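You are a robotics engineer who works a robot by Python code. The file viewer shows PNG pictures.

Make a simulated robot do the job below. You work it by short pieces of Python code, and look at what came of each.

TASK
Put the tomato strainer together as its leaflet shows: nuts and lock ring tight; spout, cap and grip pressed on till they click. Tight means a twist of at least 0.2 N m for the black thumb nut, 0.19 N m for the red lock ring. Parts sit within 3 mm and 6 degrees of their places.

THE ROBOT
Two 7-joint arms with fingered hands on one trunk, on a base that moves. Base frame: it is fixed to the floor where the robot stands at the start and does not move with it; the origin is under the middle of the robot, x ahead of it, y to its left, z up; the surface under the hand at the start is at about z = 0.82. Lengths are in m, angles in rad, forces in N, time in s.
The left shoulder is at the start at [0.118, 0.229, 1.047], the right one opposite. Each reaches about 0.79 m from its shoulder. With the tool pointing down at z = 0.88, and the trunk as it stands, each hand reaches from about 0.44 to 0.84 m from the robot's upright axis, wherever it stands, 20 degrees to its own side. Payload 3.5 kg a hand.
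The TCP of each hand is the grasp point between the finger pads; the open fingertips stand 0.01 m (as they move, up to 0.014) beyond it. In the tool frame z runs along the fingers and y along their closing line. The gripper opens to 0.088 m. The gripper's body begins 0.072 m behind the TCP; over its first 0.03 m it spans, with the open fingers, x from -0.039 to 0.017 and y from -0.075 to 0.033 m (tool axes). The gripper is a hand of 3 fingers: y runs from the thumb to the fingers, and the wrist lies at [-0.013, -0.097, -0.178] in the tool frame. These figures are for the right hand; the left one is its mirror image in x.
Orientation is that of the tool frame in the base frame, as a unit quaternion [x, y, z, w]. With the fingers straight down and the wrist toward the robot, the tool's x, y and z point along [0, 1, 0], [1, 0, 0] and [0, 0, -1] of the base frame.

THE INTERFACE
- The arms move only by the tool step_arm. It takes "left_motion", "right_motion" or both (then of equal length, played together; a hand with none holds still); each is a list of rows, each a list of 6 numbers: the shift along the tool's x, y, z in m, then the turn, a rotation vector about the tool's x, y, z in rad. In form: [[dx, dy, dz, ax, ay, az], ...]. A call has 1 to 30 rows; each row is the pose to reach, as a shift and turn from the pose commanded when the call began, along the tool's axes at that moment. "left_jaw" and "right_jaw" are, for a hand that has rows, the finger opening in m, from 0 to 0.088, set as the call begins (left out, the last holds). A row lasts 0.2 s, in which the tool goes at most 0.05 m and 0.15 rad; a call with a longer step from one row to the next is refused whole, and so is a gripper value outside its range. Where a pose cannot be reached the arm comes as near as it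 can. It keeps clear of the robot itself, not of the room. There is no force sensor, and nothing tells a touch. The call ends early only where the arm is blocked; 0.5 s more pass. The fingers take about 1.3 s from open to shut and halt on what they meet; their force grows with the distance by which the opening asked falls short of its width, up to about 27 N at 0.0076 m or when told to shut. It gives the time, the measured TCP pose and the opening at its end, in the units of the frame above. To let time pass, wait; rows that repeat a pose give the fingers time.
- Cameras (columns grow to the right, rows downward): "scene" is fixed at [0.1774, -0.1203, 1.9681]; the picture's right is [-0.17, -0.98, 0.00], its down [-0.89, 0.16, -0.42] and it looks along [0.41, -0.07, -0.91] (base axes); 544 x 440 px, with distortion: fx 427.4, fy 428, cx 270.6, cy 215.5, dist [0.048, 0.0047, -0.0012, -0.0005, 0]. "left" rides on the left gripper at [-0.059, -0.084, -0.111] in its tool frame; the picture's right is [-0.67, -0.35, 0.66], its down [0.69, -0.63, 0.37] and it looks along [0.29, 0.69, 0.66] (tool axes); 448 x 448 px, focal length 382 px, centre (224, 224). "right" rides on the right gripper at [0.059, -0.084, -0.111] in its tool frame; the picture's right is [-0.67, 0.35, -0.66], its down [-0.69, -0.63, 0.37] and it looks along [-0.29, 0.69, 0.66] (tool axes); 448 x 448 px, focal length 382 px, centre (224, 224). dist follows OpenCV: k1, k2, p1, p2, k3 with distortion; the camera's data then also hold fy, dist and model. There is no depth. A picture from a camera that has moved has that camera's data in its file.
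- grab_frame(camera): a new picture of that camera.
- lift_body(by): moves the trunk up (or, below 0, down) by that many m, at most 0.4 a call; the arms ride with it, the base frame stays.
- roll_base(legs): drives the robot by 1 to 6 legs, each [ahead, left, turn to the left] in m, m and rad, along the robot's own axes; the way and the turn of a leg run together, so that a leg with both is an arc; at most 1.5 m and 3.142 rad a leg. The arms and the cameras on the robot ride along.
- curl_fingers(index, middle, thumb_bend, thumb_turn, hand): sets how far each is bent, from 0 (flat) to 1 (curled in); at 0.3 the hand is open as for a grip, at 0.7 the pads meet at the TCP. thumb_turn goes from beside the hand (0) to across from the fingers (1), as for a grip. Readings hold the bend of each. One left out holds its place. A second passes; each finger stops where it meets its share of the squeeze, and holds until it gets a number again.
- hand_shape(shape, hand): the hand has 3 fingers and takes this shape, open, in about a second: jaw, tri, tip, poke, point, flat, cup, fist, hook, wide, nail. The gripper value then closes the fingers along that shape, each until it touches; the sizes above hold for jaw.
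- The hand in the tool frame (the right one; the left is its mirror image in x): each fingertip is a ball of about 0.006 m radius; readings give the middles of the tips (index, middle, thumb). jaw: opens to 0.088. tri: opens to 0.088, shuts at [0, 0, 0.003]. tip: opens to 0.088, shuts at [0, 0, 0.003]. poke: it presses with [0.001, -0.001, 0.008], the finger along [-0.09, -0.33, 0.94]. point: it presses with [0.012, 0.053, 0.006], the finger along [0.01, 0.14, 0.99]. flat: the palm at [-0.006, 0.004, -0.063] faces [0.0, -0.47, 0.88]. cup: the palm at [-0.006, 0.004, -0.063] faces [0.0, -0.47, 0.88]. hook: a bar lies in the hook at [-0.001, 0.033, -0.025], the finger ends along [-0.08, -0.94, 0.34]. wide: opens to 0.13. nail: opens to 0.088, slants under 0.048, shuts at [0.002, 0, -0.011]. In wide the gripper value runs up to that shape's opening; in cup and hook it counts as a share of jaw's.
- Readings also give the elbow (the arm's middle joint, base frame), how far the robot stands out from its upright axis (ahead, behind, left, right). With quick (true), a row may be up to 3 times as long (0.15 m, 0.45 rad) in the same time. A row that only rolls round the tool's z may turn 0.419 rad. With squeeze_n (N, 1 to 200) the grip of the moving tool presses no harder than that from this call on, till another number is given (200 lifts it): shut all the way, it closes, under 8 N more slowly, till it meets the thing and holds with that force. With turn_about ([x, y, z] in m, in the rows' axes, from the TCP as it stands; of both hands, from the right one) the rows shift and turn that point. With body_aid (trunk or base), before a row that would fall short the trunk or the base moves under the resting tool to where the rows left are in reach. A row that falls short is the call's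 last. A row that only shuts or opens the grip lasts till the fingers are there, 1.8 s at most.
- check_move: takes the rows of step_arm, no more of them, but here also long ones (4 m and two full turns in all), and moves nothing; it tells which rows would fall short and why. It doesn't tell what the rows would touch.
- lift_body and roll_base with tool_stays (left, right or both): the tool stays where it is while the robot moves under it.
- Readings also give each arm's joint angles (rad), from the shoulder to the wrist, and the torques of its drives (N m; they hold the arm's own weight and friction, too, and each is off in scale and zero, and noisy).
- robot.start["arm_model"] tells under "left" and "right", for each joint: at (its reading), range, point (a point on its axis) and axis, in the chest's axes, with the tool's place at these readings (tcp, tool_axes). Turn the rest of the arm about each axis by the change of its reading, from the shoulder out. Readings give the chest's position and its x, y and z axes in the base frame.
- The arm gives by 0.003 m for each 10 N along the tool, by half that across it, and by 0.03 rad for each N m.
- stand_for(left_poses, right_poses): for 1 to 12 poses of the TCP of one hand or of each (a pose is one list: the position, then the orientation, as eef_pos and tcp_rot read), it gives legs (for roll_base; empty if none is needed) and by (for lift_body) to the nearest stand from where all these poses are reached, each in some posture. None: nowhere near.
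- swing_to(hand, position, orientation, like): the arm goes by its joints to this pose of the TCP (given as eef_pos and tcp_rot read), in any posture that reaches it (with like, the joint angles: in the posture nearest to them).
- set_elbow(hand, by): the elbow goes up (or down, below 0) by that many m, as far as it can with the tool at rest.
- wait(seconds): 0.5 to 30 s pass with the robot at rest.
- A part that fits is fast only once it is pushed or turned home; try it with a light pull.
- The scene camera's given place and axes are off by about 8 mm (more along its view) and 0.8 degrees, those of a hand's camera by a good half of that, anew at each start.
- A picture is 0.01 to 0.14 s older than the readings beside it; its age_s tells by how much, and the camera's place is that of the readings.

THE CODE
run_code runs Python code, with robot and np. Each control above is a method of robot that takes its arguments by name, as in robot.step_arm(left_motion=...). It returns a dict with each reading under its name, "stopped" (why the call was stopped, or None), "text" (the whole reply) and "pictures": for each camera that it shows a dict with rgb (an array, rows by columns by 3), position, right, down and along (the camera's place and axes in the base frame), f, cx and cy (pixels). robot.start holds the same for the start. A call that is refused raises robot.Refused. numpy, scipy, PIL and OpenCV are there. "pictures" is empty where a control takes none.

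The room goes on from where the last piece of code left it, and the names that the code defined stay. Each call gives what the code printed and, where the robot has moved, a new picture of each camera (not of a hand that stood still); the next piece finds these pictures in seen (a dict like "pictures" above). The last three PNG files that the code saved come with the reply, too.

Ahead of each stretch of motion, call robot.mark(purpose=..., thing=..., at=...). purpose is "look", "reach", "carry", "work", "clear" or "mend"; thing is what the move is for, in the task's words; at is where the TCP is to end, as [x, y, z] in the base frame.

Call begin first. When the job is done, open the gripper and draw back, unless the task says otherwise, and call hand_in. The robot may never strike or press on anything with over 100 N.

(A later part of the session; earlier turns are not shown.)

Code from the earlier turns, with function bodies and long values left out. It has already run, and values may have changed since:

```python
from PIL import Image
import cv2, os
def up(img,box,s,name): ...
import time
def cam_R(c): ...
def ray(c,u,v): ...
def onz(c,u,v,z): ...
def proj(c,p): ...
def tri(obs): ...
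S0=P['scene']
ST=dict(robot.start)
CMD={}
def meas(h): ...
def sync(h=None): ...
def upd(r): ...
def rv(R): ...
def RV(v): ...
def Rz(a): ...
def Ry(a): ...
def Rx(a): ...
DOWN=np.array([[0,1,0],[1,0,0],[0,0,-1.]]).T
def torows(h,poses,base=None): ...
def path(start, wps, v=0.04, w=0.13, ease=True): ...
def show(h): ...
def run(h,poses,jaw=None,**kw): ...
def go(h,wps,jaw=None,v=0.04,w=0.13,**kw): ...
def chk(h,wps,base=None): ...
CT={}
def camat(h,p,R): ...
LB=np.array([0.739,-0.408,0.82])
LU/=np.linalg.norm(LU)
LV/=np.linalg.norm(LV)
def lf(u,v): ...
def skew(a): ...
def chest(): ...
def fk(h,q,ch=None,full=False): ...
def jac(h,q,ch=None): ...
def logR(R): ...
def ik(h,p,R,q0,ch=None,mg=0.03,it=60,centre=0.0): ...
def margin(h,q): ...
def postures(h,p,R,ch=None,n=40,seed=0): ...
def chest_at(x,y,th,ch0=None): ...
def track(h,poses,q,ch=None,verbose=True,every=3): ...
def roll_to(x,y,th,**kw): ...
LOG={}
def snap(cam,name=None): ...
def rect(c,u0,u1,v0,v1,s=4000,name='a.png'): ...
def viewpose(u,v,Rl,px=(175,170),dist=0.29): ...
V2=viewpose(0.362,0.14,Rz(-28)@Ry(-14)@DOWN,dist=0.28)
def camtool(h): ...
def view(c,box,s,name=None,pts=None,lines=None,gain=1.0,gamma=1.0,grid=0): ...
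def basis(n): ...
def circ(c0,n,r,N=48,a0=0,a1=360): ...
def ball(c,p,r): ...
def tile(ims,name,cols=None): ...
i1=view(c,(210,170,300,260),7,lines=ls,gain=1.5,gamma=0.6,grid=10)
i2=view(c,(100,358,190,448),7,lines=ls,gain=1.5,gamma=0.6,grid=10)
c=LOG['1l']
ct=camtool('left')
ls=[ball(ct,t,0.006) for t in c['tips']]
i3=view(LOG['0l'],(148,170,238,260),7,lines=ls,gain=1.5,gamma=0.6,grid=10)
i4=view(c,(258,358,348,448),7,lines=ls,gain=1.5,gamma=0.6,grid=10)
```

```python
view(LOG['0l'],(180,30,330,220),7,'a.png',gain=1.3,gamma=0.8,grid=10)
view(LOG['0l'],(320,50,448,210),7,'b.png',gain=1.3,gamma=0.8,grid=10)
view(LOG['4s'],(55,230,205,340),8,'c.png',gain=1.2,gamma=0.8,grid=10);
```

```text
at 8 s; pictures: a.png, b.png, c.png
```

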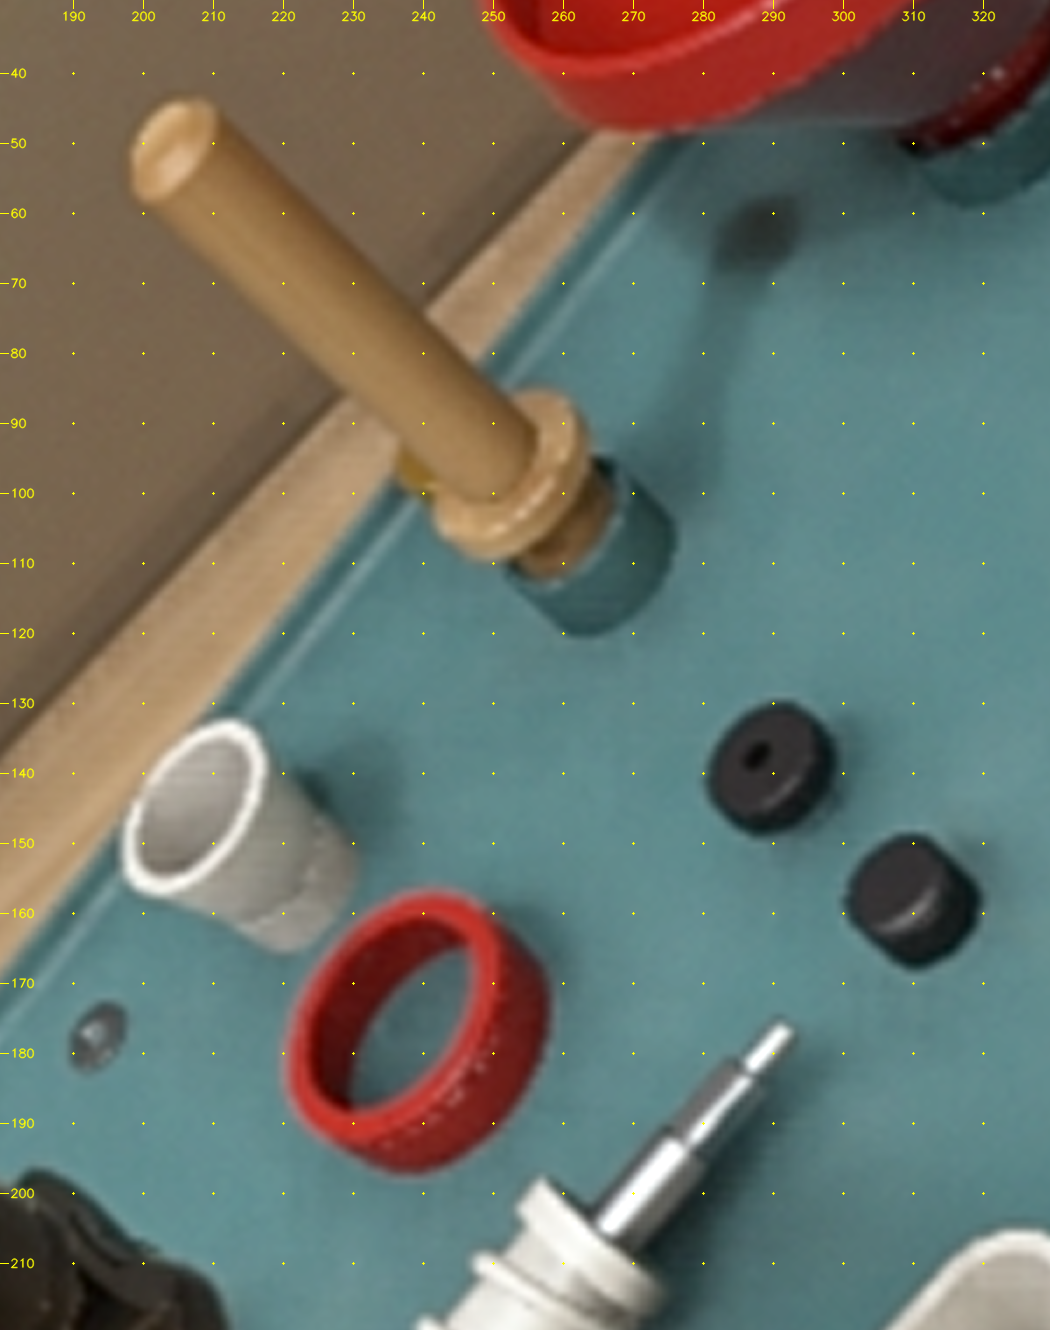

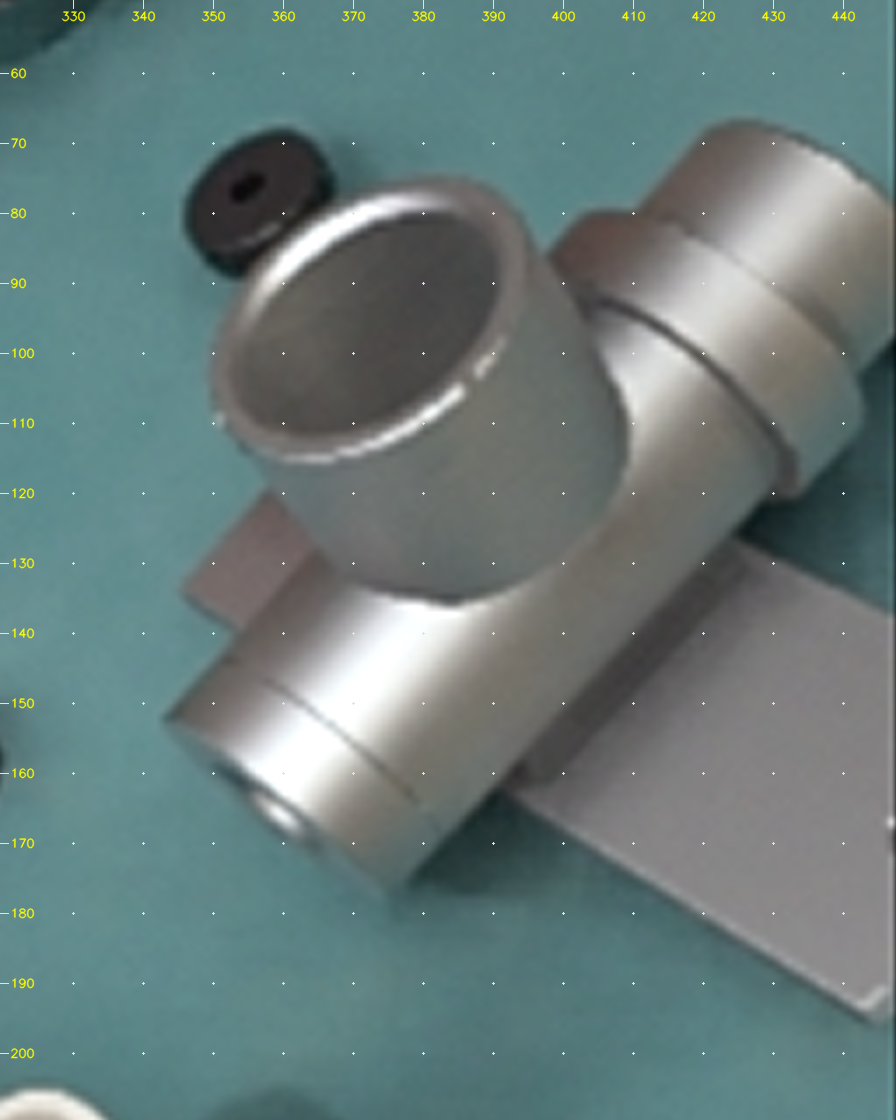

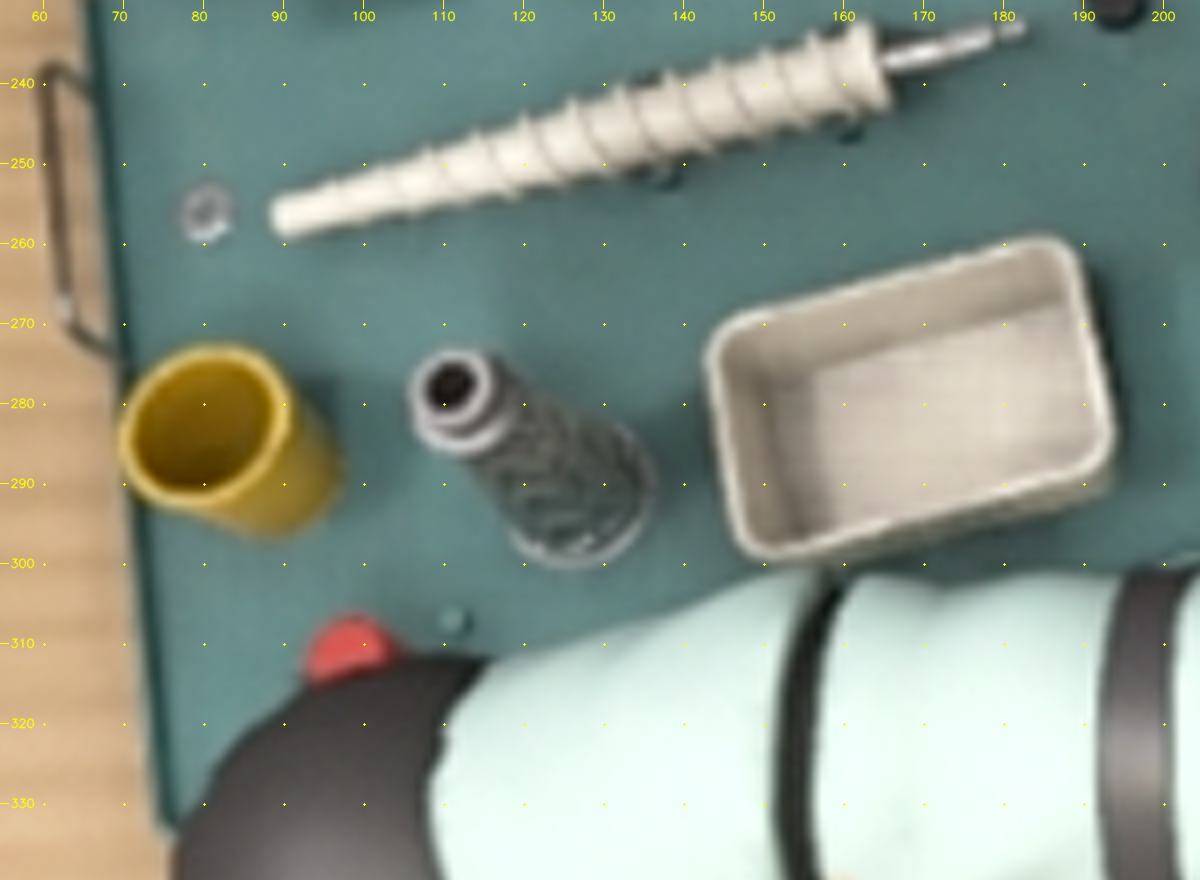

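```python
from scipy.sparse import lil_matrix
CT0={h:(CT[h][0].copy(),CT[h][1].copy()) for h in CT}; SC0=(np.array(S0['position']),cam_R(S0)); SC=SC0
OBS=[]  # (pic,point,u,v,sigma)
def addobs(pic,sig=0.5,**kw):
    for k,(u,v) in kw.items(): OBS.append((pic,k,u,v,sig))
addobs('4s',0.4,nutA=(230.3,209.8),nutB=(191.3,212.4),cap=(193.9,228.6),w1=(134,186.7),spout=(153.3,183.6),ring=(158.6,209.9),gasket=(269.1,244.4),fhole=(231.8,272.1),htop=(223.3,240.2),pusher=(181.2,161),atip=(183,232.6),
 fnl=(224,279),fnr=(241.7,273.9),ffl=(212.2,230),ffr=(228.8,226.1),bfl=(344.2,205.1),bfr=(454.2,197.6),lbl=(330.9,195.2),sock=(435.9,220.3),cupring=(360.5,229.3),ltl=(337,97.8))
addobs('0l',0.6,nutA=(354.8,76.2),nutB=(287.6,137.4),cap=(307.3,156),w1=(193.5,177.8),spout=(207.3,144.9),ring=(235.9,174.9),htop=(372.7,95.3),pusher=(204.4,50.8),atip=(291.8,176),fnl=(444.5,196),ffl=(345.3,134))
addobs('1l',0.6,nutA=(210.8,233.6),nutB=(163.5,283.2),gasket=(306,235.3),fhole=(268.6,340),htop=(191.3,290.3),fnr=(288.8,331.5),fnl=(263.2,364.3),ffr=(225,260.5),lbl=(356,67),bfl=(396,54))
addobs('0r',0.7,nutA=(26,82.5),lbl=(199,259),bfl=(204,294),ltl=(383.3,123.6))
addobs('1r',0.7,lbl=(46.5,92),bfl=(49.5,124.5),bfr=(232.5,293.5),sock=(182,296.5),cupring=(28,182))
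TOBS=[('right',(0.005,0.049,0.002),236.5,210.5,1.0),('right',(-0.009,0.05,0.003),254.5,231,1.0),('left',(-0.005,0.049,0.002),200.5,221,1.0),('left',(0.009,0.05,0.003),181,242,1.0)]
# hand masks
def handmask(h):
    m=np.zeros((448,448),np.uint8)
    poly=np.array([(220,205),(245,180),(275,166),(328,147),(355,138),(448,160),(448,448),(110,448),(115,410),(165,358),(215,335),(236,315),(252,270),(270,250),(240,245)])
    if h=='left': poly=np.c_[448-poly[:,0]-12,poly[:,1]+9]; poly[poly[:,0]<0,0]=0
    cv2.fillPoly(m,[poly.astype(np.int32)],1); return cv2.dilate(m,np.ones((9,9),np.uint8))
HM={h:handmask(h) for h in ['left','right']}
def cam(name):
    c=dict(LOG[name]) if isinstance(name,str) else dict(name)
    if 'hand' in c:
        p,R=c.get('tool_ba',c['tool']); t,Rc=CT[c['hand']]; M=R@Rc; c['position']=p+R@t
    else: c['position'],M=SC
    c['right'],c['down'],c['along']=M.T; return c
# leaflet matches
s=1500; U,V=np.meshgrid(np.arange(0,0.42,1/s),np.arange(0.297,0,-1/s)); LP=LB+U[...,None]*LU+V[...,None]*LV
RE={}
for n in ['0r','1r','v0','v1','v2','1l','4s']:
    c=cam(n); uv=proj(c,LP.reshape(-1,3)).reshape(U.shape+(2,)).astype(np.float32); g=cv2.cvtColor(c['rgb'],cv2.COLOR_RGB2GRAY).astype(np.float32)
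    ok=(1-HM[c['hand']]) if 'hand' in c else np.ones(g.shape,np.uint8)
    RE[n]=(cv2.GaussianBlur(cv2.remap(g,uv[...,0],uv[...,1],cv2.INTER_CUBIC),(0,0),1.2),cv2.remap(ok,uv[...,0],uv[...,1],cv2.INTER_NEAREST),uv)
def subpix(r):
    _,mx,_,(x,y)=cv2.minMaxLoc(r)
    if not(0<x<r.shape[1]-1 and 0<y<r.shape[0]-1): return None
    f=lambda a,b,c:(a-c)/(2*(a-2*b+c))
    return x+f(*r[y,x-1:x+2]),y+f(*r[y-1:y+2,x]),mx
cnt=0;W=17;S=22
for ref in ['v0','v1','v2']:
    g,ok,uv=RE[ref]; m=cv2.erode(ok,np.ones((2*W+3,2*W+3),np.uint8),borderValue=0)
    for x,y in cv2.goodFeaturesToTrack(g,28,0.05,38,mask=m,blockSize=15)[:,0].astype(int):
        T=g[y-W:y+W+1,x-W:x+W+1]; ob=[(ref,*uv[y,x],0.4)]
        for n in RE:
            if n==ref: continue
            g2,ok2,uv2=RE[n]; x0,y0=max(x-W-S,0),max(y-W-S,0)
            TT=cv2.GaussianBlur(g,(0,0),2.2)[y-W:y+W+1,x-W:x+W+1] if n=='4s' else T
            r=subpix(cv2.matchTemplate(g2[y0:y+W+S+1,x0:x+W+S+1],TT,cv2.TM_CCOEFF_NORMED))
            if r is None or r[2]<0.88: continue
            X,Y=x0+W+r[0],y0+W+r[1]
            if not ok2[int(Y)-W:int(Y)+W+1,int(X)-W:int(X)+W+1].all(): continue
            ob.append((n,*[cv2.getRectSubPix(uv2[...,k].copy(),(1,1),(float(X),float(Y)))[0,0] for k in (0,1)],0.4))
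        if len(ob)>1:
            cnt+=1
            for n,u,v,sg in ob: OBS.append((n,'lf%d'%cnt,float(u),float(v),sg))
from collections import Counter
print(Counter(o[0] for o in OBS))
PT={}
def BA(sp=0.001,sr=0.0025,verbose=True):
    global SC
    cn=Counter(o[1] for o in OBS); ob=[o for o in OBS if cn[o[1]]>1]
    pics=sorted({o[0] for o in ob if 'hand' in LOG[o[0]]}); names=sorted({o[1] for o in ob}); pi={n:i for i,n in enumerate(pics)}; ni={n:i for i,n in enumerate(names)}
    X0=np.array([PT[n] if n in PT else tri([(cam(o[0]),o[2],o[3]) for o in ob if o[1]==n])[0] for n in names])
    o1=18; o2=o1+6*len(pics); N=o2+3*len(names); groups={}
    for o in ob: groups.setdefault(o[0],[]).append(o)
    G={k:(np.array([ni[o[1]] for o in v]),np.array([o[2:4] for o in v]),np.array([o[4] for o in v])) for k,v in groups.items()}
    def unpack(x):
        ct={h:(CT0[h][0]+x[6*i:6*i+3],RV(x[6*i+3:6*i+6])@CT0[h][1]) for i,h in enumerate(['left','right'])}
        sc=(SC0[0]+x[12:15],RV(x[15:18])@SC0[1])
        tp={n:(LOG[n]['tool'][0]+x[o1+6*i:o1+6*i+3],RV(x[o1+6*i+3:o1+6*i+6])@LOG[n]['tool'][1]) for n,i in pi.items()}
        return ct,sc,tp,X0+x[o2:].reshape(-1,3)
    def mk(c,p,M): c=dict(c); c['position']=p; c['right'],c['down'],c['along']=M.T; return c
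    sig=np.r_[([.0035]*3+[.006]*3)*2,[.007]*3,[.01]*3,([sp]*3+[sr]*3)*len(pics)]
    def res(x):
        ct,sc,tp,X=unpack(x); r=[]
        for k,(idx,uv,sg) in G.items():
            if k in tp: p,R=tp[k]; t,Rc=ct[LOG[k]['hand']]; c=mk(LOG[k],p+R@t,R@Rc)
            else: c=mk(LOG[k],*sc)
            r.append(((np.atleast_2d(proj(c,X[idx]))-uv)/sg[:,None]).ravel())
        for h,p,u,v,sg in TOBS: r.append((proj(mk(dict(f=381.7,cx=224.,cy=224.),*ct[h]),np.array(p))-(u,v))/sg)
        r=np.concatenate(r); r=np.sign(r)*np.sqrt(2*4*(np.sqrt(1+r*r/4)-1))
        return np.r_[r,x[:o2]/sig]
    M=len(res(np.zeros(N))); Sp=lil_matrix((M,N),dtype=int); row=0
    for k,(idx,uv,sg) in G.items():
        for j in idx:
            Sp[row:row+2,o2+3*j:o2+3*j+3]=1
            if k in pi: hh=0 if LOG[k]['hand']=='left' else 6; Sp[row:row+2,hh:hh+6]=1; Sp[row:row+2,o1+6*pi[k]:o1+6*pi[k]+6]=1
            else: Sp[row:row+2,12:18]=1
            row+=2
    for t in TOBS: Sp[row:row+2,0:12]=1; row+=2
    for j in range(o2): Sp[row+j,j]=1
    from scipy.optimize._numdiff import approx_derivative, group_columns
    Sp=Sp.tocsr(); gc=group_columns(Sp); x=np.zeros(N)
    for it in range(15):
        r=res(x); J=approx_derivative(res,x,method='2-point',abs_step=1e-6,sparsity=(Sp,gc)).toarray(); H=J.T@J+1e-3*np.eye(N); dx=-np.linalg.solve(H,J.T@r); x+=dx
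        if np.abs(dx).max()<1e-6: break
    ct,sc,tp,X=unpack(x); CT.update(ct); SC=sc; sd=np.sqrt(np.diag(np.linalg.inv(H)))
    for n in tp: LOG[n]['tool_ba']=tp[n]
    for n,i in ni.items(): PT[n]=X[i]
    print('cost',(r@r).round(1),'dof',M-N)
    for i,n in enumerate(['left','right','scene']): print(n,'dt',(x[6*i:6*i+3]*1000).round(1),'+-',(sd[6*i:6*i+3]*1000).round(1),'dr',np.degrees(x[6*i+3:6*i+6]).round(2),'+-',np.degrees(sd[6*i+3:6*i+6]).round(2))
    if verbose:
        for n,i in pi.items(): print(n,(x[o1+6*i:o1+6*i+3]*1000).round(1),np.degrees(x[o1+6*i+3:o1+6*i+6]).round(2))
        for n,i in ni.items():
            if not n.startswith('lf'): print(n,X[i],(sd[o2+3*i:o2+3*i+3]*1000).round(1))
    for o in ob:
        e=proj(cam(o[0]),PT[o[1]])-o[2:4]
        if np.linalg.norm(e)>3.5*o[4]: print('outlier',o[:2],e.round(1))
BA()
```

```text
Counter({'4s': 93, '1r': 47, 'v1': 30, 'v0': 25, 'v2': 22, '1l': 12, '0l': 11, '0r': 4})
cost 39.5 dof 211
left dt [-4.3  6.5  2. ] +- [1.2 1.5 1.4] dr [0.33 0.17 0.11] +- [0.22 0.21 0.18]
right dt [-0.3  0.4 -1.9] +- [0.9 1.4 1.4] dr [0.06 0.   0.5 ] +- [0.2  0.17 0.16]
scene dt [-4.4 -4.5  7.4] +- [4.3 3.7 3.3] dr [ 0.34  0.29 -0.46] +- [0.17 0.24 0.14]
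0l [ 0.2  0.  -0.5] [0.01 0.05 0.01]
0r [-0.2 -0.1 -0. ] [-0.    0.02 -0.02]
1l [-0.2 -0.2  0.1] [ 0.04  0.02 -0.01]
1r [-0.1 -0.4 -0.4] [-0.08  0.06 -0.04]
v0 [ 0.1  0.1 -0.3] [-0.04  0.01  0.03]
v1 [0.3 0.8 0.8] [ 0.1  -0.07  0.  ]
v2 [-0.  -0.2  0.2] [ 0.01 -0.02 -0.02]
atip [0.6738 0.0421 0.848 ] [4.  1.6 4.5]
bfl [ 0.6805 -0.4352  0.8304] [2.5 1.3 2.6]
bfr [ 0.6448 -0.7601  0.8308] [4.  4.1 6.2]
cap [0.6815 0.0107 0.8457] [3.9 1.5 4.4]
cupring [ 0.5952 -0.4606  0.8371] [2.7 1.3 3.9]
ffl [ 0.6721 -0.0402  0.8346] [3.7 1.4 4.3]
ffr [ 0.6769 -0.0886  0.8313] [3.5 1.5 4. ]
fhole [ 0.5363 -0.0777  0.8378] [3.  1.6 4.3]
fnl [ 0.5217 -0.0539  0.8344] [2.5 1.2 3.1]
fnr [ 0.5261 -0.1032  0.836 ] [3.  1.5 4.5]
gasket [ 0.6002 -0.1939  0.8298] [3.3 1.1 4.4]
htop [ 0.5974 -0.0718  0.9265] [2.6 1.1 2.4]
lbl [ 0.7232 -0.4054  0.8267] [2.7 1.3 2.6]
ltl [ 0.8702 -0.4248  1.0875] [3.3 1.7 2.2]
nutA [ 0.7213 -0.1005  0.8454] [3.1 1.3 3. ]
nutB [0.7341 0.012  0.8454] [3.5 1.6 3.4]
pusher [0.8277 0.0063 0.9761] [3.9 1.5 3.1]
ring [0.758  0.1036 0.8479] [4.4 2.  4.6]
sock [ 0.572  -0.6673  0.8654] [3.8 3.6 6.8]
spout [0.835  0.108  0.8697] [4.6 2.1 4.4]
w1 [0.8584 0.1745 0.8302] [5.1 2.6 5.2]
at 8 s; pictures: none, as the robot has not moved
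```

```python
S=cam('4s')
for z in (0.93,0.95,0.97,0.99):
    q=np.array([onz(S,*uv,z) for uv in [(58,177.8),(77.5,173.5),(83.3,222.5),(63.3,227.5)]]); st=[onz(S,68.3,180.3,z),onz(S,72.3,220,z)]
    print(z,q.mean(0),np.linalg.norm(q[0]-q[1]),np.linalg.norm(q[1]-q[2]),np.degrees(np.arctan2(*(q[1]-q[2]+q[0]-q[3])[[1,0]])),np.linalg.norm(st[0]-st[1]))
print('holder',onz(S,96,221,0.83),onz(S,94,207,0.83))
print('stud',tri([(S,69,217),(cam('0l'),113.5,262)]))
for uv in [(0,352),(200,343),(400,331),(544,323),(320,138),(490,150),(510,205),(540,300)]: print(uv,onz(S,*uv,0.822))
view(LOG['1r'],(135,260,215,340),10,'a.png',gain=2,gamma=0.7,grid=10)
view(LOG['0l'],(70,215,180,290),9,'b.png',gain=1.5,gamma=0.7,grid=10)
def Y(psi): return Rz(psi)@DOWN
def best(h,p,R,b,n=14):
    ch=chest_at(*b); ps=postures(h,np.array(p),R,ch,n=n); 
    return [(q.round(2).tolist(),float(margin(h,q).min().round(2)),fk(h,q,ch,True)[2][3].round(2).tolist()) for q in ps[:3]]
B=(0.04,-0.28,-0.35)
for h in ['left','right']:
    for psi in (-96,-50,-6,84):
        print(h,psi,best(h,(0.572,-0.667,1.0),Y(psi),B))
```

```text
0.93 [0.7894 0.3178 0.93  ] 0.052367695633951564 0.15499315060408614 5.634000796536363 0.12467967595918557
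0.95 [0.7776 0.3094 0.95  ] 0.05136587557700128 0.15202805456376273 5.634000796536356 0.12229449176198363
0.97 [0.7658 0.3009 0.97  ] 0.05036405552005091 0.14906295852343937 5.634000796536362 0.11990930756478167
0.99 [0.754  0.2924 0.99  ] 0.04936223546310067 0.14609786248311596 5.634000796536335 0.11752412336757996
holder [0.7646 0.2882 0.83  ] [0.8114 0.2931 0.83  ]
stud (array([0.7477, 0.3251, 0.915 ]), [0.0033846971431661034, 0.003384697143166192])
(0, 352) [0.4434 0.5306 0.822 ]
(200, 343) [0.3676 0.0317 0.822 ]
(400, 331) [ 0.3025 -0.488   0.822 ]
(544, 323) [ 0.2582 -0.8588  0.822 ]
(320, 138) [ 0.9323 -0.4216  0.822 ]
(490, 150) [ 0.7864 -0.9321  0.822 ]
(510, 205) [ 0.5949 -0.915   0.822 ]
(540, 300) [ 0.3161 -0.8757  0.822 ]
left -96 []
left -50 [([2.15, 0.14, -1.06, 0.73, 1.69, -1.52, 1.0], 0.54, [0.45, -0.31, 1.1]), ([1.96, -0.24, 0.12, 0.72, 0.66, -1.89, 0.8], 0.16, [0.4, -0.36, 1.04]), ([2.35, 0.19, -1.6, 0.73, -1.7, 1.25, -2.92], 0.08, [0.43, -0.31, 1.15])]
left -6 []
left 84 []
right -96 [([2.53, 0.7, -2.17, 1.23, -1.93, 2.02, -1.75], 0.4, [0.3, -0.64, 1.22]), ([2.57, -0.3, 2.25, 1.23, 0.22, 1.57, -2.56], 0.1, [0.33, -0.41, 1.15]), ([1.9, -0.33, 0.97, 1.23, -0.72, -2.38, 1.68], 0.07, [0.37, -0.46, 1.01])]
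right -50 [([2.28, 1.07, -1.64, 1.63, -2.31, 1.82, -2.17], 0.55, [0.25, -0.75, 1.18]), ([1.65, -0.24, 0.62, 1.61, -0.01, -2.49, 1.01], 0.16, [0.37, -0.49, 0.95]), ([2.69, -0.37, 2.27, 1.62, -1.58, -1.14, 0.22], 0.03, [0.31, -0.38, 1.16])]
right -6 [([1.65, 1.09, -0.74, 1.66, 1.83, -1.84, 1.22], 0.85, [0.25, -0.79, 1.05]), ([2.28, 1.26, -1.69, 1.68, -1.85, 1.21, -2.77], 0.24, [0.2, -0.78, 1.17]), ([1.8, -0.26, 0.99, 1.67, 0.3, -2.56, 0.27], 0.15, [0.37, -0.48, 0.98])]
right 84 [([2.09, 0.92, -1.56, 0.79, -1.28, 2.02, 1.05], 0.76, [0.29, -0.73, 1.13]), ([1.88, 0.86, -0.97, 0.79, -1.87, 2.25, 1.05], 0.61, [0.3, -0.74, 1.09]), ([2.34, 0.84, -2.28, 0.78, -2.58, -1.9, -1.05], 0.28, [0.3, -0.7, 1.18])]
at 8 s; pictures: a.png, b.png
```

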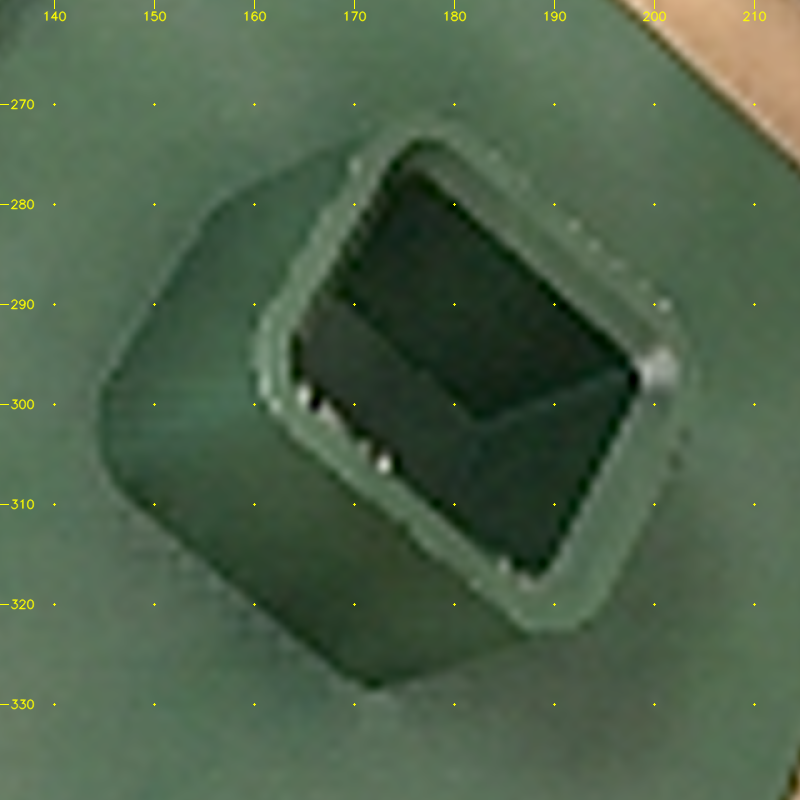

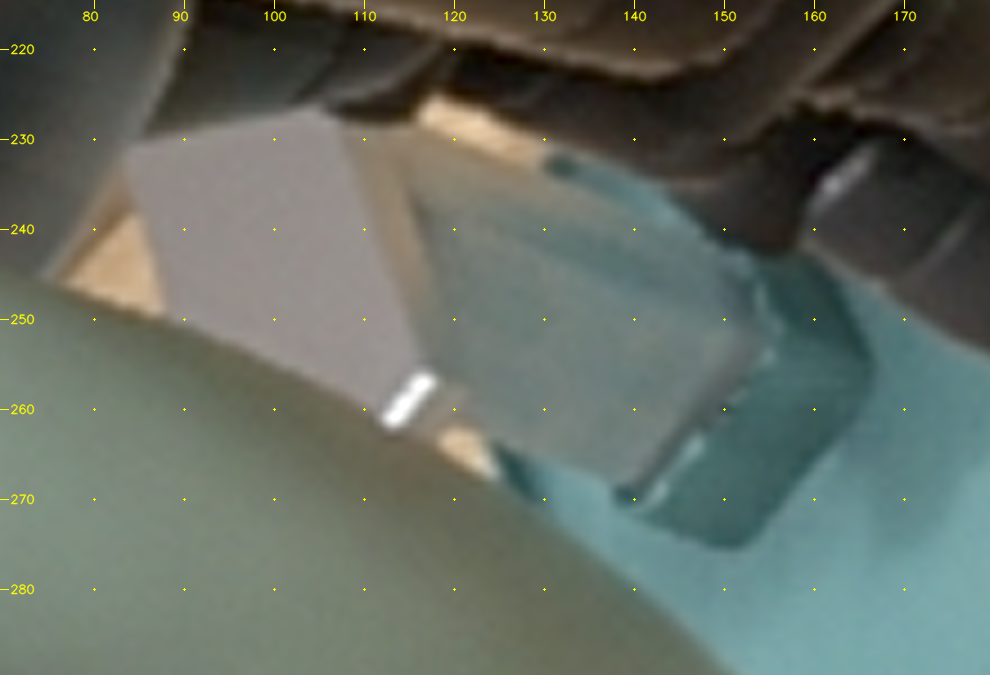

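```python
def yawscan(h,p,b,psis=range(-180,181,20),n=16,Rf=Y):
    ch=chest_at(*b)
    for psi in psis:
        ps=postures(h,np.array(p),Rf(psi),ch,n=n); s=''
        for sg in (1,-1):
            c=[q for q in ps if q[5]*sg>0 and q[1]>0.25 and q[0]>0.5]
            s+=('  %s m%.2f el%s'%(c[0].round(1),margin(h,c[0]).min(),fk(h,c[0],ch,True)[2][3].round(2)) if c else '  -').ljust(85)
        print('%4d'%psi,s)
t=time.time()
print('right at socket'); yawscan('right',(0.572,-0.667,1.05),(0.03,-0.25,-0.125))
print('right at housing'); yawscan('right',(0.597,-0.072,0.92),(0.06,-0.1,0.2))
print(time.time()-t)
```

```text
right at socket
-180   -                                                                                    -                                                                                  
-160   -                                                                                    -                                                                                  
-140   [ 2.5  0.8 -2.5  0.8 -2.1  2.7 -1.9] m0.03 el[ 0.35 -0.58  1.22]                     -                                                                                  
-120   [ 2.6  0.9 -2.3  1.1 -2.2  2.5 -1.9] m0.23 el[ 0.33 -0.62  1.23]                     -                                                                                  
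-100   [ 2.6  1.1 -2.1  1.3 -2.3  2.4 -2. ] m0.40 el[ 0.3  -0.65  1.23]                     -                                                                                  
 -80   [ 2.5  1.3 -2.   1.5 -2.4  2.2 -2.1] m0.44 el[ 0.28 -0.69  1.21]                     -                                                                                  
 -60   [ 2.4  1.4 -1.8  1.7 -2.4  2.1 -2.3] m0.44 el[ 0.26 -0.72  1.19]                     -                                                                                  
 -40   [ 2.2  1.5 -1.5  1.7 -2.4  1.9 -2.5] m0.47 el[ 0.24 -0.75  1.16]                     -                                                                                  
 -20   [ 2.1  1.6 -1.3  1.7 -2.2  1.7 -2.8] m0.20 el[ 0.23 -0.76  1.14]                     [ 1.6  1.4 -0.6  1.7  2.  -2.1  1.5] m0.77 el[ 0.26 -0.76  1.08]                   
   0   [ 1.5  1.5 -0.5  1.6 -2.3  1.9  3. ] m0.05 el[ 0.25 -0.77  1.07]                     [ 1.5  1.5 -0.5  1.7  2.1 -1.9  1. ] m0.80 el[ 0.25 -0.77  1.07]                   
  20   [ 1.7  1.6 -0.8  1.5 -1.8  1.6  2.6] m0.36 el[ 0.23 -0.77  1.1 ]                     [ 1.5  1.5 -0.5  1.5  2.2 -1.8  0.6] m0.64 el[ 0.25 -0.77  1.07]                   
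  40   [ 1.9  1.6 -1.1  1.4 -1.5  1.6  2.2] m0.83 el[ 0.24 -0.76  1.12]                     [ 2.5  0.3  2.   1.4 -0.7 -2.3 -1. ] m0.50 el[ 0.38 -0.48  1.2 ]                   
  60   [ 2.   1.5 -1.3  1.2 -1.4  1.8  1.6] m0.95 el[ 0.26 -0.75  1.13]                     [ 2.5  0.4  2.1  1.2 -0.7 -2.4 -1.1] m0.44 el[ 0.37 -0.52  1.21]                   
  80   [ 2.1  1.3 -1.5  0.9 -1.4  2.2  1.1] m0.71 el[ 0.3  -0.72  1.15]                     [ 2.5  0.6  2.3  0.9 -0.8 -2.6 -1.1] m0.23 el[ 0.37 -0.56  1.21]                   
 100   [ 2.2  1.1 -1.9  0.6 -1.6  2.6  0.3] m0.22 el[ 0.34 -0.67  1.16]                     [ 2.3  1.1 -2.   0.6 -2.4 -2.6 -0.7] m0.26 el[ 0.34 -0.67  1.16]                   
 120   -                                                                                    -                                                                                  
 140   -                                                                                    -                                                                                  
 160   -                                                                                    -                                                                                  
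 180   -                                                                                    -                                                                                  
right at housing
-180   [ 2.1  0.7 -1.7  1.1 -1.4  2.3  0.2] m0.61 el[ 0.52 -0.28  1.13]                     [ 2.3  0.6 -2.1  1.1 -2.7 -2.1 -1.6] m0.15 el[ 0.5  -0.26  1.16]                   
-160   [ 2.2  0.6 -1.9  1.  -1.5  2.4 -0.3] m0.43 el[ 0.51 -0.25  1.14]                     [ 2.2  0.6 -1.8  1.  -2.8 -2.5 -1.5] m0.06 el[ 0.51 -0.25  1.14]                   
-140   [ 2.3  0.5 -2.   1.  -1.6  2.5 -0.7] m0.38 el[ 0.49 -0.22  1.16]                     [ 2.2  0.5 -1.8  1.1 -2.8 -2.6 -1.7] m0.05 el[ 0.51 -0.23  1.14]                   
-120   [ 2.4  0.5 -2.   1.1 -1.7  2.4 -0.9] m0.42 el[ 0.49 -0.21  1.17]                     -                                                                                  
-100   [ 2.4  0.5 -2.   1.3 -1.8  2.3 -1.1] m0.53 el[ 0.48 -0.22  1.18]                     -                                                                                  
 -80   [ 2.4  0.6 -1.9  1.5 -2.   2.3 -1.2] m0.56 el[ 0.49 -0.24  1.18]                     [ 2.3  0.6 -1.8  1.5  2.8 -2.4 -2.6] m0.04 el[ 0.5  -0.24  1.17]                   
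 -60   [ 2.4  0.6 -1.8  1.6 -2.1  2.2 -1.3] m0.59 el[ 0.49 -0.26  1.19]                     [ 2.3  0.7 -1.7  1.7  2.6 -2.4 -2.8] m0.22 el[ 0.5  -0.27  1.16]                   
 -40   [ 2.3  0.7 -1.7  1.8 -2.3  2.1 -1.5] m0.60 el[ 0.49 -0.29  1.19]                     [ 2.1  0.7 -1.4  1.8  2.4 -2.6 -2.9] m0.09 el[ 0.52 -0.3   1.12]                   
 -20   [ 2.3  0.9 -1.7  2.  -2.3  1.9 -1.6] m0.52 el[ 0.5  -0.33  1.18]                     -                                                                                  
   0   [ 2.2  1.  -1.6  2.1 -2.4  1.7 -1.9] m0.44 el[ 0.5  -0.37  1.16]                     [ 1.9  1.  -1.3  2.1  1.8 -2.   2.4] m0.44 el[ 0.52 -0.37  1.1 ]                   
  20   [ 2.4  1.1 -1.9  2.1 -2.2  1.2 -1.9] m0.40 el[ 0.47 -0.38  1.21]                     [ 1.7  1.  -1.   2.1  1.7 -1.9  1.9] m0.40 el[ 0.52 -0.4   1.05]                   
  40   [ 2.3  1.2 -1.8  2.1 -2.   1.  -2.3] m0.41 el[ 0.47 -0.42  1.18]                     [ 1.6  1.  -0.9  2.1  1.7 -1.7  1.4] m0.42 el[ 0.51 -0.42  1.03]                   
  60   [ 1.3  0.8 -0.5  2.  -2.5  1.9  2.9] m0.11 el[ 0.51 -0.4   0.95]                     [ 1.5  1.1 -0.8  2.   1.8 -1.5  0.9] m0.50 el[ 0.5  -0.44  1.02]                   
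  80   [ 1.9  1.2 -1.4  1.9 -1.5  1.   2.7] m0.26 el[ 0.49 -0.44  1.11]                     [ 1.3  0.7 -0.3  1.9  2.  -2.1  0.6] m0.65 el[ 0.5  -0.37  0.91]                   
 100   [ 2.   1.2 -1.5  1.7 -1.2  1.1  2.1] m0.78 el[ 0.5  -0.42  1.11]                     [ 1.5  1.  -0.8  1.7  2.3 -1.6 -0. ] m0.55 el[ 0.51 -0.42  1.01]                   
 120   [ 2.   1.1 -1.5  1.6 -1.1  1.4  1.6] m0.96 el[ 0.51 -0.4   1.11]                     [ 1.6  0.9 -0.8  1.5  2.6 -1.8 -0.3] m0.31 el[ 0.52 -0.39  1.01]                   
 140   [ 2.   0.9 -1.5  1.4 -1.2  1.7  1.2] m0.95 el[ 0.52 -0.36  1.11]                     [ 2.5  0.7 -2.4  1.4 -2.7 -1.5 -1.5] m0.17 el[ 0.48 -0.3   1.21]                   
 160   [ 2.1  0.8 -1.6  1.2 -1.3  2.   0.7] m0.87 el[ 0.52 -0.32  1.12]                     [ 2.4  0.7 -2.3  1.2 -2.6 -1.8 -1.6] m0.23 el[ 0.49 -0.27  1.19]                   
 180   [ 2.1  0.7 -1.7  1.1 -1.4  2.3  0.2] m0.61 el[ 0.52 -0.28  1.13]                     [ 2.3  0.6 -2.1  1.1 -2.7 -2.1 -1.6] m0.15 el[ 0.5  -0.26  1.16]                   
24.758950233459473
at 8 s; pictures: none, as the robot has not moved
```

```python
def w2r(p,R,b):  # pose wanted at stand b -> same arm posture at present stand
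    x0,y0,t0=ST['robot x, y, heading']; D=RV([0,0,t0-b[2]])
    return D@(np.array(p)-np.array([b[0],b[1],0]))+np.array([x0,y0,0]),D@R
def qnow(h): return np.array(ST[h+'_joint angles'])
def jpath(h,qs,end=None,v=0.045,w=0.14,N=60):
    qs=[qnow(h)]+list(qs); Q=np.vstack([np.linspace(a,b,N)[1:] for a,b in zip(qs,qs[1:])]); ps=[fk(h,q) for q in Q]
    p0,R0_=fk(h,qs[0]); d0=CMD[h][0]-p0; r0=rv(CMD[h][1]@R0_.T)
    d1,r1=(end[0]-ps[-1][0],rv(end[1]@ps[-1][1].T)) if end else (d0,r0)
    ts=np.linspace(0,1,len(ps)+1)[1:]
    return [(p+d0*(1-t)+d1*t,RV(r0*(1-t)+r1*t)@R) for (p,R),t in zip(ps,ts)],Q
def yaw(R): return np.degrees(np.arctan2(R[1,1],R[0,1]))
def desc(h,poses,every=3):
    for i,(p,R) in enumerate(poses):
        if i%every==0 or i==len(poses)-1: print(i,p.round(3),'z',R[:,2].round(2),'yaw %.0f'%yaw(R),'wrist',(p+R@np.array([-0.013 if h=='right' else 0.013,-0.097,-0.178])).round(2))
A1=(0.085,0.14,0.35); COL=np.array([0.775,0.307,0.955])
for dz in (0,0.08,0.12):
    q,e=ik('right',COL+[0,0,dz],Y(95.6),[2,1.2,-1.5,1.2,-1.2,1.3,2.0],chest_at(*A1),centre=0.3); print(q.round(2),e)
pre=w2r(COL+[0,0,0.09],Y(95.6),A1); q1,e=ik('right',*pre,q,centre=0.3); print(pre[0],yaw(pre[1]),q1.round(2),e)
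qm,e=ik('right',np.array([0.50,-0.42,1.06]),Y(-165),[2.2,0.8,-1.9,1.2,-1.6,2.3,-0.5],centre=0.3); print(qm.round(2),e)
for qs in ([q1],[qm,q1]):
    ps,Q=jpath('right',qs,pre); rows=path(CMD['right'],ps,0.045,0.14); print(len(rows)); desc('right',rows)
    print('elbow',np.array([fk('right',q,full=True)[2][3] for q in Q[::15]]).round(2).tolist())
```

```text
[ 2.02  0.65 -1.45  0.61 -1.29  1.54  1.73] 3.423991839680872e-05
[ 2.18  0.44 -1.49  0.1  -1.39  1.91  1.44] 0.005845566178912557
[ 2.26  0.63 -1.58  0.46 -1.2   1.74  1.67] 0.023658052800045647
[ 0.683  -0.3668  1.045 ] 68.38450473128589 [ 2.2   0.42 -1.55  0.06 -1.34  1.94  1.42] 0.011087781181500106
[ 2.69  0.56 -2.54  1.02 -1.57  2.83 -1.24] 0.0095116489577823
37
0 [ 0.63  -0.735  0.988] z [ 0.22 -0.06 -0.97] yaw -31 wrist [ 0.5  -0.69  1.14]
3 [ 0.651 -0.71   0.977] z [ 0.28  0.2  -0.94] yaw -47 wrist [ 0.53 -0.68  1.14]
6 [ 0.672 -0.685  0.971] z [ 0.38  0.39 -0.84] yaw -62 wrist [ 0.55 -0.67  1.13]
9 [ 0.692 -0.662  0.968] z [ 0.51  0.49 -0.71] yaw -77 wrist [ 0.57 -0.66  1.13]
12 [ 0.709 -0.639  0.966] z [ 0.64  0.49 -0.59] yaw -95 wrist [ 0.59 -0.65  1.13]
15 [ 0.723 -0.617  0.965] z [ 0.75  0.41 -0.51] yaw -122 wrist [ 0.61 -0.63  1.13]
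18 [ 0.732 -0.593  0.965] z [ 0.82  0.26 -0.5 ] yaw -162 wrist [ 0.63 -0.61  1.14]
21 [ 0.735 -0.567  0.967] z [ 0.83  0.1  -0.55] yaw 160 wrist [ 0.64 -0.59  1.15]
24 [ 0.732 -0.536  0.972] z [ 0.76 -0.06 -0.65] yaw 134 wrist [ 0.65 -0.57  1.16]
27 [ 0.724 -0.5    0.981] z [ 0.62 -0.16 -0.77] yaw 116 wrist [ 0.66 -0.54  1.17]
30 [ 0.712 -0.458  0.997] z [ 0.42 -0.18 -0.89] yaw 99 wrist [ 0.66 -0.51  1.19]
33 [ 0.697 -0.41   1.02 ] z [ 0.19 -0.12 -0.98] yaw 82 wrist [ 0.66 -0.49  1.21]
36 [ 0.683 -0.367  1.045] z [-0.  0. -1.] yaw 68 wrist [ 0.66 -0.46  1.22]
elbow [[0.22, -0.72, 1.08], [0.29, -0.67, 1.08], [0.34, -0.6, 1.09], [0.37, -0.51, 1.11]]
39
0 [ 0.627 -0.727  0.98 ] z [ 0.18 -0.06 -0.98] yaw -30 wrist [ 0.51 -0.68  1.14]
3 [ 0.624 -0.651  0.932] z [-0.01  0.19 -0.98] yaw -43 wrist [ 0.55 -0.63  1.12]
6 [ 0.605 -0.581  0.912] z [-0.14  0.35 -0.93] yaw -63 wrist [ 0.58 -0.57  1.11]
9 [ 0.578 -0.53   0.919] z [-0.19  0.39 -0.9 ] yaw -88 wrist [ 0.59 -0.51  1.12]
12 [ 0.552 -0.495  0.945] z [-0.16  0.35 -0.92] yaw -111 wrist [ 0.6  -0.47  1.14]
15 [ 0.53  -0.468  0.982] z [-0.09  0.24 -0.97] yaw -132 wrist [ 0.6  -0.43  1.17]
18 [ 0.511 -0.44   1.025] z [-0.02  0.1  -1.  ] yaw -153 wrist [ 0.59 -0.4   1.21]
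21 [ 0.525 -0.412  1.053] z [ 0.13 -0.07 -0.99] yaw -171 wrist [ 0.6  -0.37  1.24]
24 [ 0.572 -0.389  1.058] z [ 0.3  -0.18 -0.93] yaw 170 wrist [ 0.61 -0.36  1.25]
27 [ 0.606 -0.374  1.06 ] z [ 0.35 -0.25 -0.9 ] yaw 146 wrist [ 0.62 -0.37  1.26]
30 [ 0.632 -0.365  1.06 ] z [ 0.3  -0.27 -0.92] yaw 120 wrist [ 0.64 -0.39  1.26]
33 [ 0.654 -0.362  1.056] z [ 0.19 -0.22 -0.96] yaw 98 wrist [ 0.65 -0.41  1.25]
36 [ 0.674 -0.364  1.049] z [ 0.06 -0.09 -0.99] yaw 78 wrist [ 0.66 -0.45  1.23]
38 [ 0.683 -0.367  1.045] z [-0.  0. -1.] yaw 68 wrist [ 0.66 -0.46  1.22]
elbow [[0.22, -0.72, 1.09], [0.28, -0.67, 1.11], [0.32, -0.6, 1.15], [0.33, -0.52, 1.2], [0.31, -0.45, 1.25], [0.33, -0.45, 1.22], [0.35, -0.44, 1.19], [0.37, -0.44, 1.16]]
at 8 s; pictures: none, as the robot has not moved
```

```python
print(onz(cam('0l'),58,447,0.822),onz(cam('0l'),58,380,0.822),onz(cam('0l'),180,447,0.822))
A1=(0.095,0.23,0.3)
for dz in (0,0.08):
    q,e=ik('right',COL+[0,0,dz],Y(95.6),[2,1.2,-1.5,1.2,-1.2,1.3,2.0],chest_at(*A1),centre=0.3); print(q.round(2),e)
pre=w2r(COL+[0,0,0.08],Y(95.6),A1); q1,e=ik('right',*pre,q,centre=0.3); print(pre[0],yaw(pre[1]),q1.round(2),e)
qm,e=ik('right',np.array([0.55,-0.56,1.07]),Y(-5),[2,1.4,-1.4,1.7,-2.0,1.5,-2.6],centre=0.05); print(qm.round(2),e)
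qm[6]=-1.4
ps,Q=jpath('right',[qm,q1],pre); rows=path(CMD['right'],ps,0.045,0.145); print(len(rows)); desc('right',rows)
print('elbow',np.array([fk('right',q,full=True)[2][3] for q in Q[::15]]).round(2).tolist())
chk('right',rows[1::2]+[rows[-1]]);
```

```text
[0.6389 0.6517 0.822 ] [0.759  0.6396 0.822 ] [0.5005 0.377  0.822 ]
[ 1.98  0.9  -1.44  0.96 -1.27  1.49  1.78] 1.7714928389740458e-05
[ 2.13  0.83 -1.45  0.75 -1.32  1.72  1.67] 3.052221069039761e-05
[ 0.6443 -0.4099  1.035 ] 71.24929370694001 [ 2.12  0.83 -1.4   0.75 -1.37  1.74  1.68] 3.0146738731681105e-05
[ 2.22  1.5  -1.43  1.69 -2.    1.59 -2.94] 3.268918507786689e-05
36
0 [ 0.627 -0.726  0.997] z [ 0.23 -0.05 -0.97] yaw -31 wrist [ 0.5  -0.68  1.15]
3 [ 0.624 -0.655  1.032] z [ 0.33  0.24 -0.91] yaw -45 wrist [ 0.49 -0.64  1.18]
6 [ 0.609 -0.593  1.066] z [ 0.42  0.46 -0.78] yaw -58 wrist [ 0.47 -0.6   1.22]
9 [ 0.587 -0.546  1.092] z [ 0.53  0.56 -0.63] yaw -71 wrist [ 0.45 -0.57  1.24]
12 [ 0.608 -0.539  1.093] z [ 0.67  0.54 -0.5 ] yaw -89 wrist [ 0.48 -0.56  1.25]
15 [ 0.627 -0.532  1.09 ] z [ 0.79  0.43 -0.43] yaw -119 wrist [ 0.5  -0.56  1.25]
18 [ 0.641 -0.525  1.083] z [ 0.87  0.27 -0.42] yaw -168 wrist [ 0.52 -0.55  1.25]
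21 [ 0.65  -0.515  1.072] z [ 0.86  0.09 -0.49] yaw 151 wrist [ 0.54 -0.54  1.24]
24 [ 0.653 -0.501  1.06 ] z [ 0.78 -0.06 -0.62] yaw 128 wrist [ 0.57 -0.54  1.24]
27 [ 0.653 -0.481  1.049] z [ 0.62 -0.15 -0.77] yaw 111 wrist [ 0.58 -0.53  1.23]
30 [ 0.65  -0.455  1.04 ] z [ 0.39 -0.16 -0.91] yaw 96 wrist [ 0.6  -0.52  1.23]
33 [ 0.646 -0.425  1.036] z [ 0.13 -0.07 -0.99] yaw 79 wrist [ 0.62 -0.51  1.22]
35 [ 0.644 -0.41   1.035] z [-0.  0. -1.] yaw 71 wrist [ 0.63 -0.51  1.21]
elbow [[0.21, -0.72, 1.09], [0.22, -0.71, 1.11], [0.22, -0.71, 1.13], [0.21, -0.7, 1.15], [0.21, -0.69, 1.16], [0.26, -0.66, 1.16], [0.3, -0.63, 1.16], [0.33, -0.59, 1.15]]
right hand would fall short: row 12, 13, 14, 15, 16, 17, 18, 19 (row 12: joint 7 at its end (1 is at the shoulder); short by 0.005 m and 2.059 rad; another posture of the arm reaches the last pose; with body_aid the robot looks for a place from which the rows are in reach)
right fingertips at the last pose, as now bent (base frame): [[0.654, -0.361, 1.034], [0.667, -0.365, 1.033], [0.627, -0.456, 1.035]]
at 8 s; pictures: scene
```

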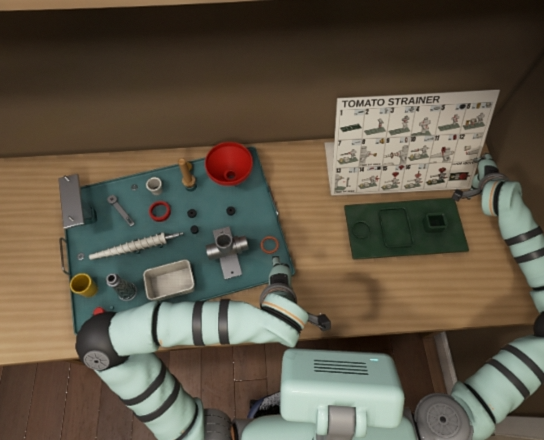

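```python
def torows(h,poses,base=None):
    p0,R0_=base or CMD[h]; out=[]; last=np.zeros(3)
    for p,R in poses:
        w=rv(R0_.T@R); n=np.linalg.norm(w)
        if n>1e-6:
            w2=w*(n-2*np.pi)/n
            if np.linalg.norm(w2-last)<np.linalg.norm(w-last): w=w2
        last=w; out.append(list(map(float,np.r_[R0_.T@(p-p0),w])))
    return out
def run(h,poses,jaw=None,**kw):
    r=None
    while poses:
        rr=np.array(torows(h,poses[:30])); n=len(rr)
        big=np.nonzero(np.linalg.norm(rr[:,3:],axis=1)>2.9)[0]
        if len(big): n=big[0]
        ch,poses=poses[:n],poses[n:]
        a={h+'_motion':torows(h,ch)}
        if jaw is not None: a[h+'_jaw']=float(jaw); jaw=None
        r=upd(robot.step_arm(**a,**kw))
        if r['stopped']:
            print(r['text']); sync(h); return r
        CMD[h]=ch[-1]
    return r
chk('right',rows[1::2]+[rows[-1]]);
```

```text
every row is in reach
right fingertips at the last pose, as now bent (base frame): [[0.654, -0.361, 1.034], [0.667, -0.365, 1.033], [0.627, -0.456, 1.035]]
at 8 s; pictures: scene
```

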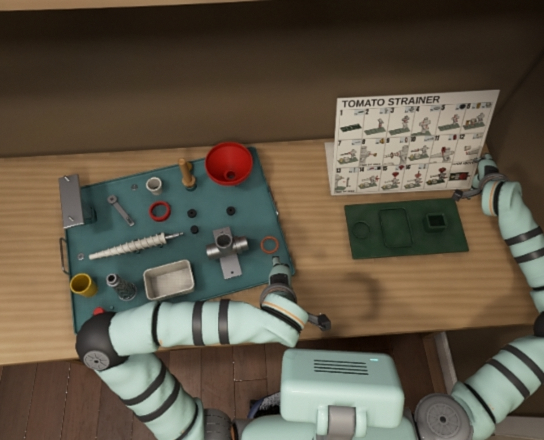

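```python
robot.mark(purpose='reach',thing='column',at=[0.775,0.307,1.035])
r=run('right',rows,jaw=0.075); show('right'); print(ST['right_elbow'],ST['stands out'],ST['chest position'],ST['right_fingertips'])
snap('right','5r');
```

```text
right t 16.7 pos [ 0.6423 -0.4097  1.0358] err [-1.955   0.2281  0.8   ] rot err [-0.4336  0.1877  0.2217] gap 0.0738 
   q [1.85, 0.646, -0.45, 0.777, -2.435, 2.199, 1.567] tau [12.59, 6.48, 2.45, 2.14, 0.34, 0.07, -0.01]
[0.3724, -0.5333, 1.072] [0.71, 0.243, 0.424, 0.362] [0.0583, -0.2091, 1.0254] [[0.0046, 0.0431, 0.0036], [-0.0089, 0.0428, 0.0031], [0.0001, -0.0446, 0.0025]]
at 17 s; pictures: scene, right
```

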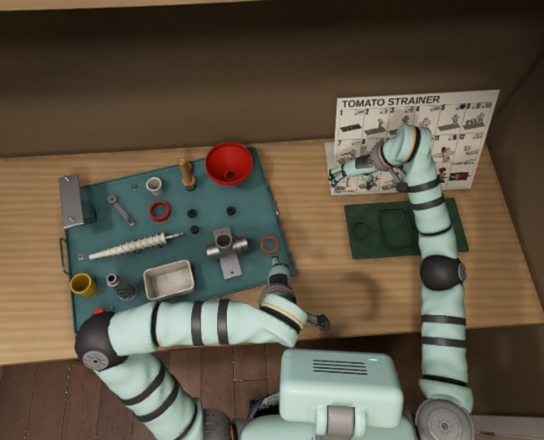

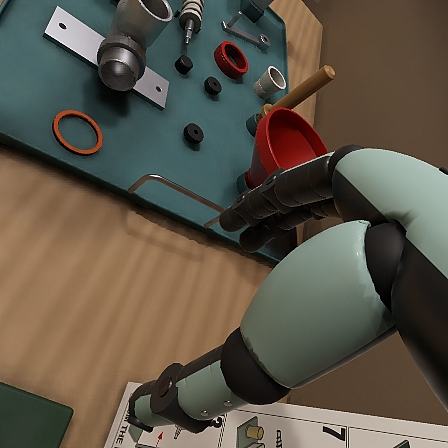

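```python
view(LOG['5r'],(35,0,185,160),7,'a.png',gain=1.4,gamma=0.75,grid=10)
view(LOG['5r'],(165,0,345,150),7,'b.png',gain=1.4,gamma=0.75,grid=10)
c=cam('5r')
for n in ['nutA','nutB','cap','gasket','fhole','fnl','fnr','ffr','ffl','atip','ring','spout','pusher','bfl','lbl']: print(n,proj(c,PT[n]))
view(LOG['5r'],(40,360,160,448),7,'c.png',gain=1.4,gamma=0.75,grid=10);
```

```text
nutA [196.9195 128.4043]
nutB [215.9485  81.0542]
cap [187.2609  57.7056]
gasket [ 79.5832 131.4758]
fhole [62.8929 21.4717]
fnl [56.7478  3.1078]
fnr [44.1703 28.6257]
ffr [164.1741 107.9859]
ffl [170.0752  80.6615]
atip [187.7054  40.3682]
ring [235.4458  54.8434]
spout [277.8115  75.0539]
pusher [330.0805  68.0484]
bfl [ 74.0403 406.6385]
lbl [130.1407 379.7203]
at 17 s; pictures: a.png, b.png, c.png
```

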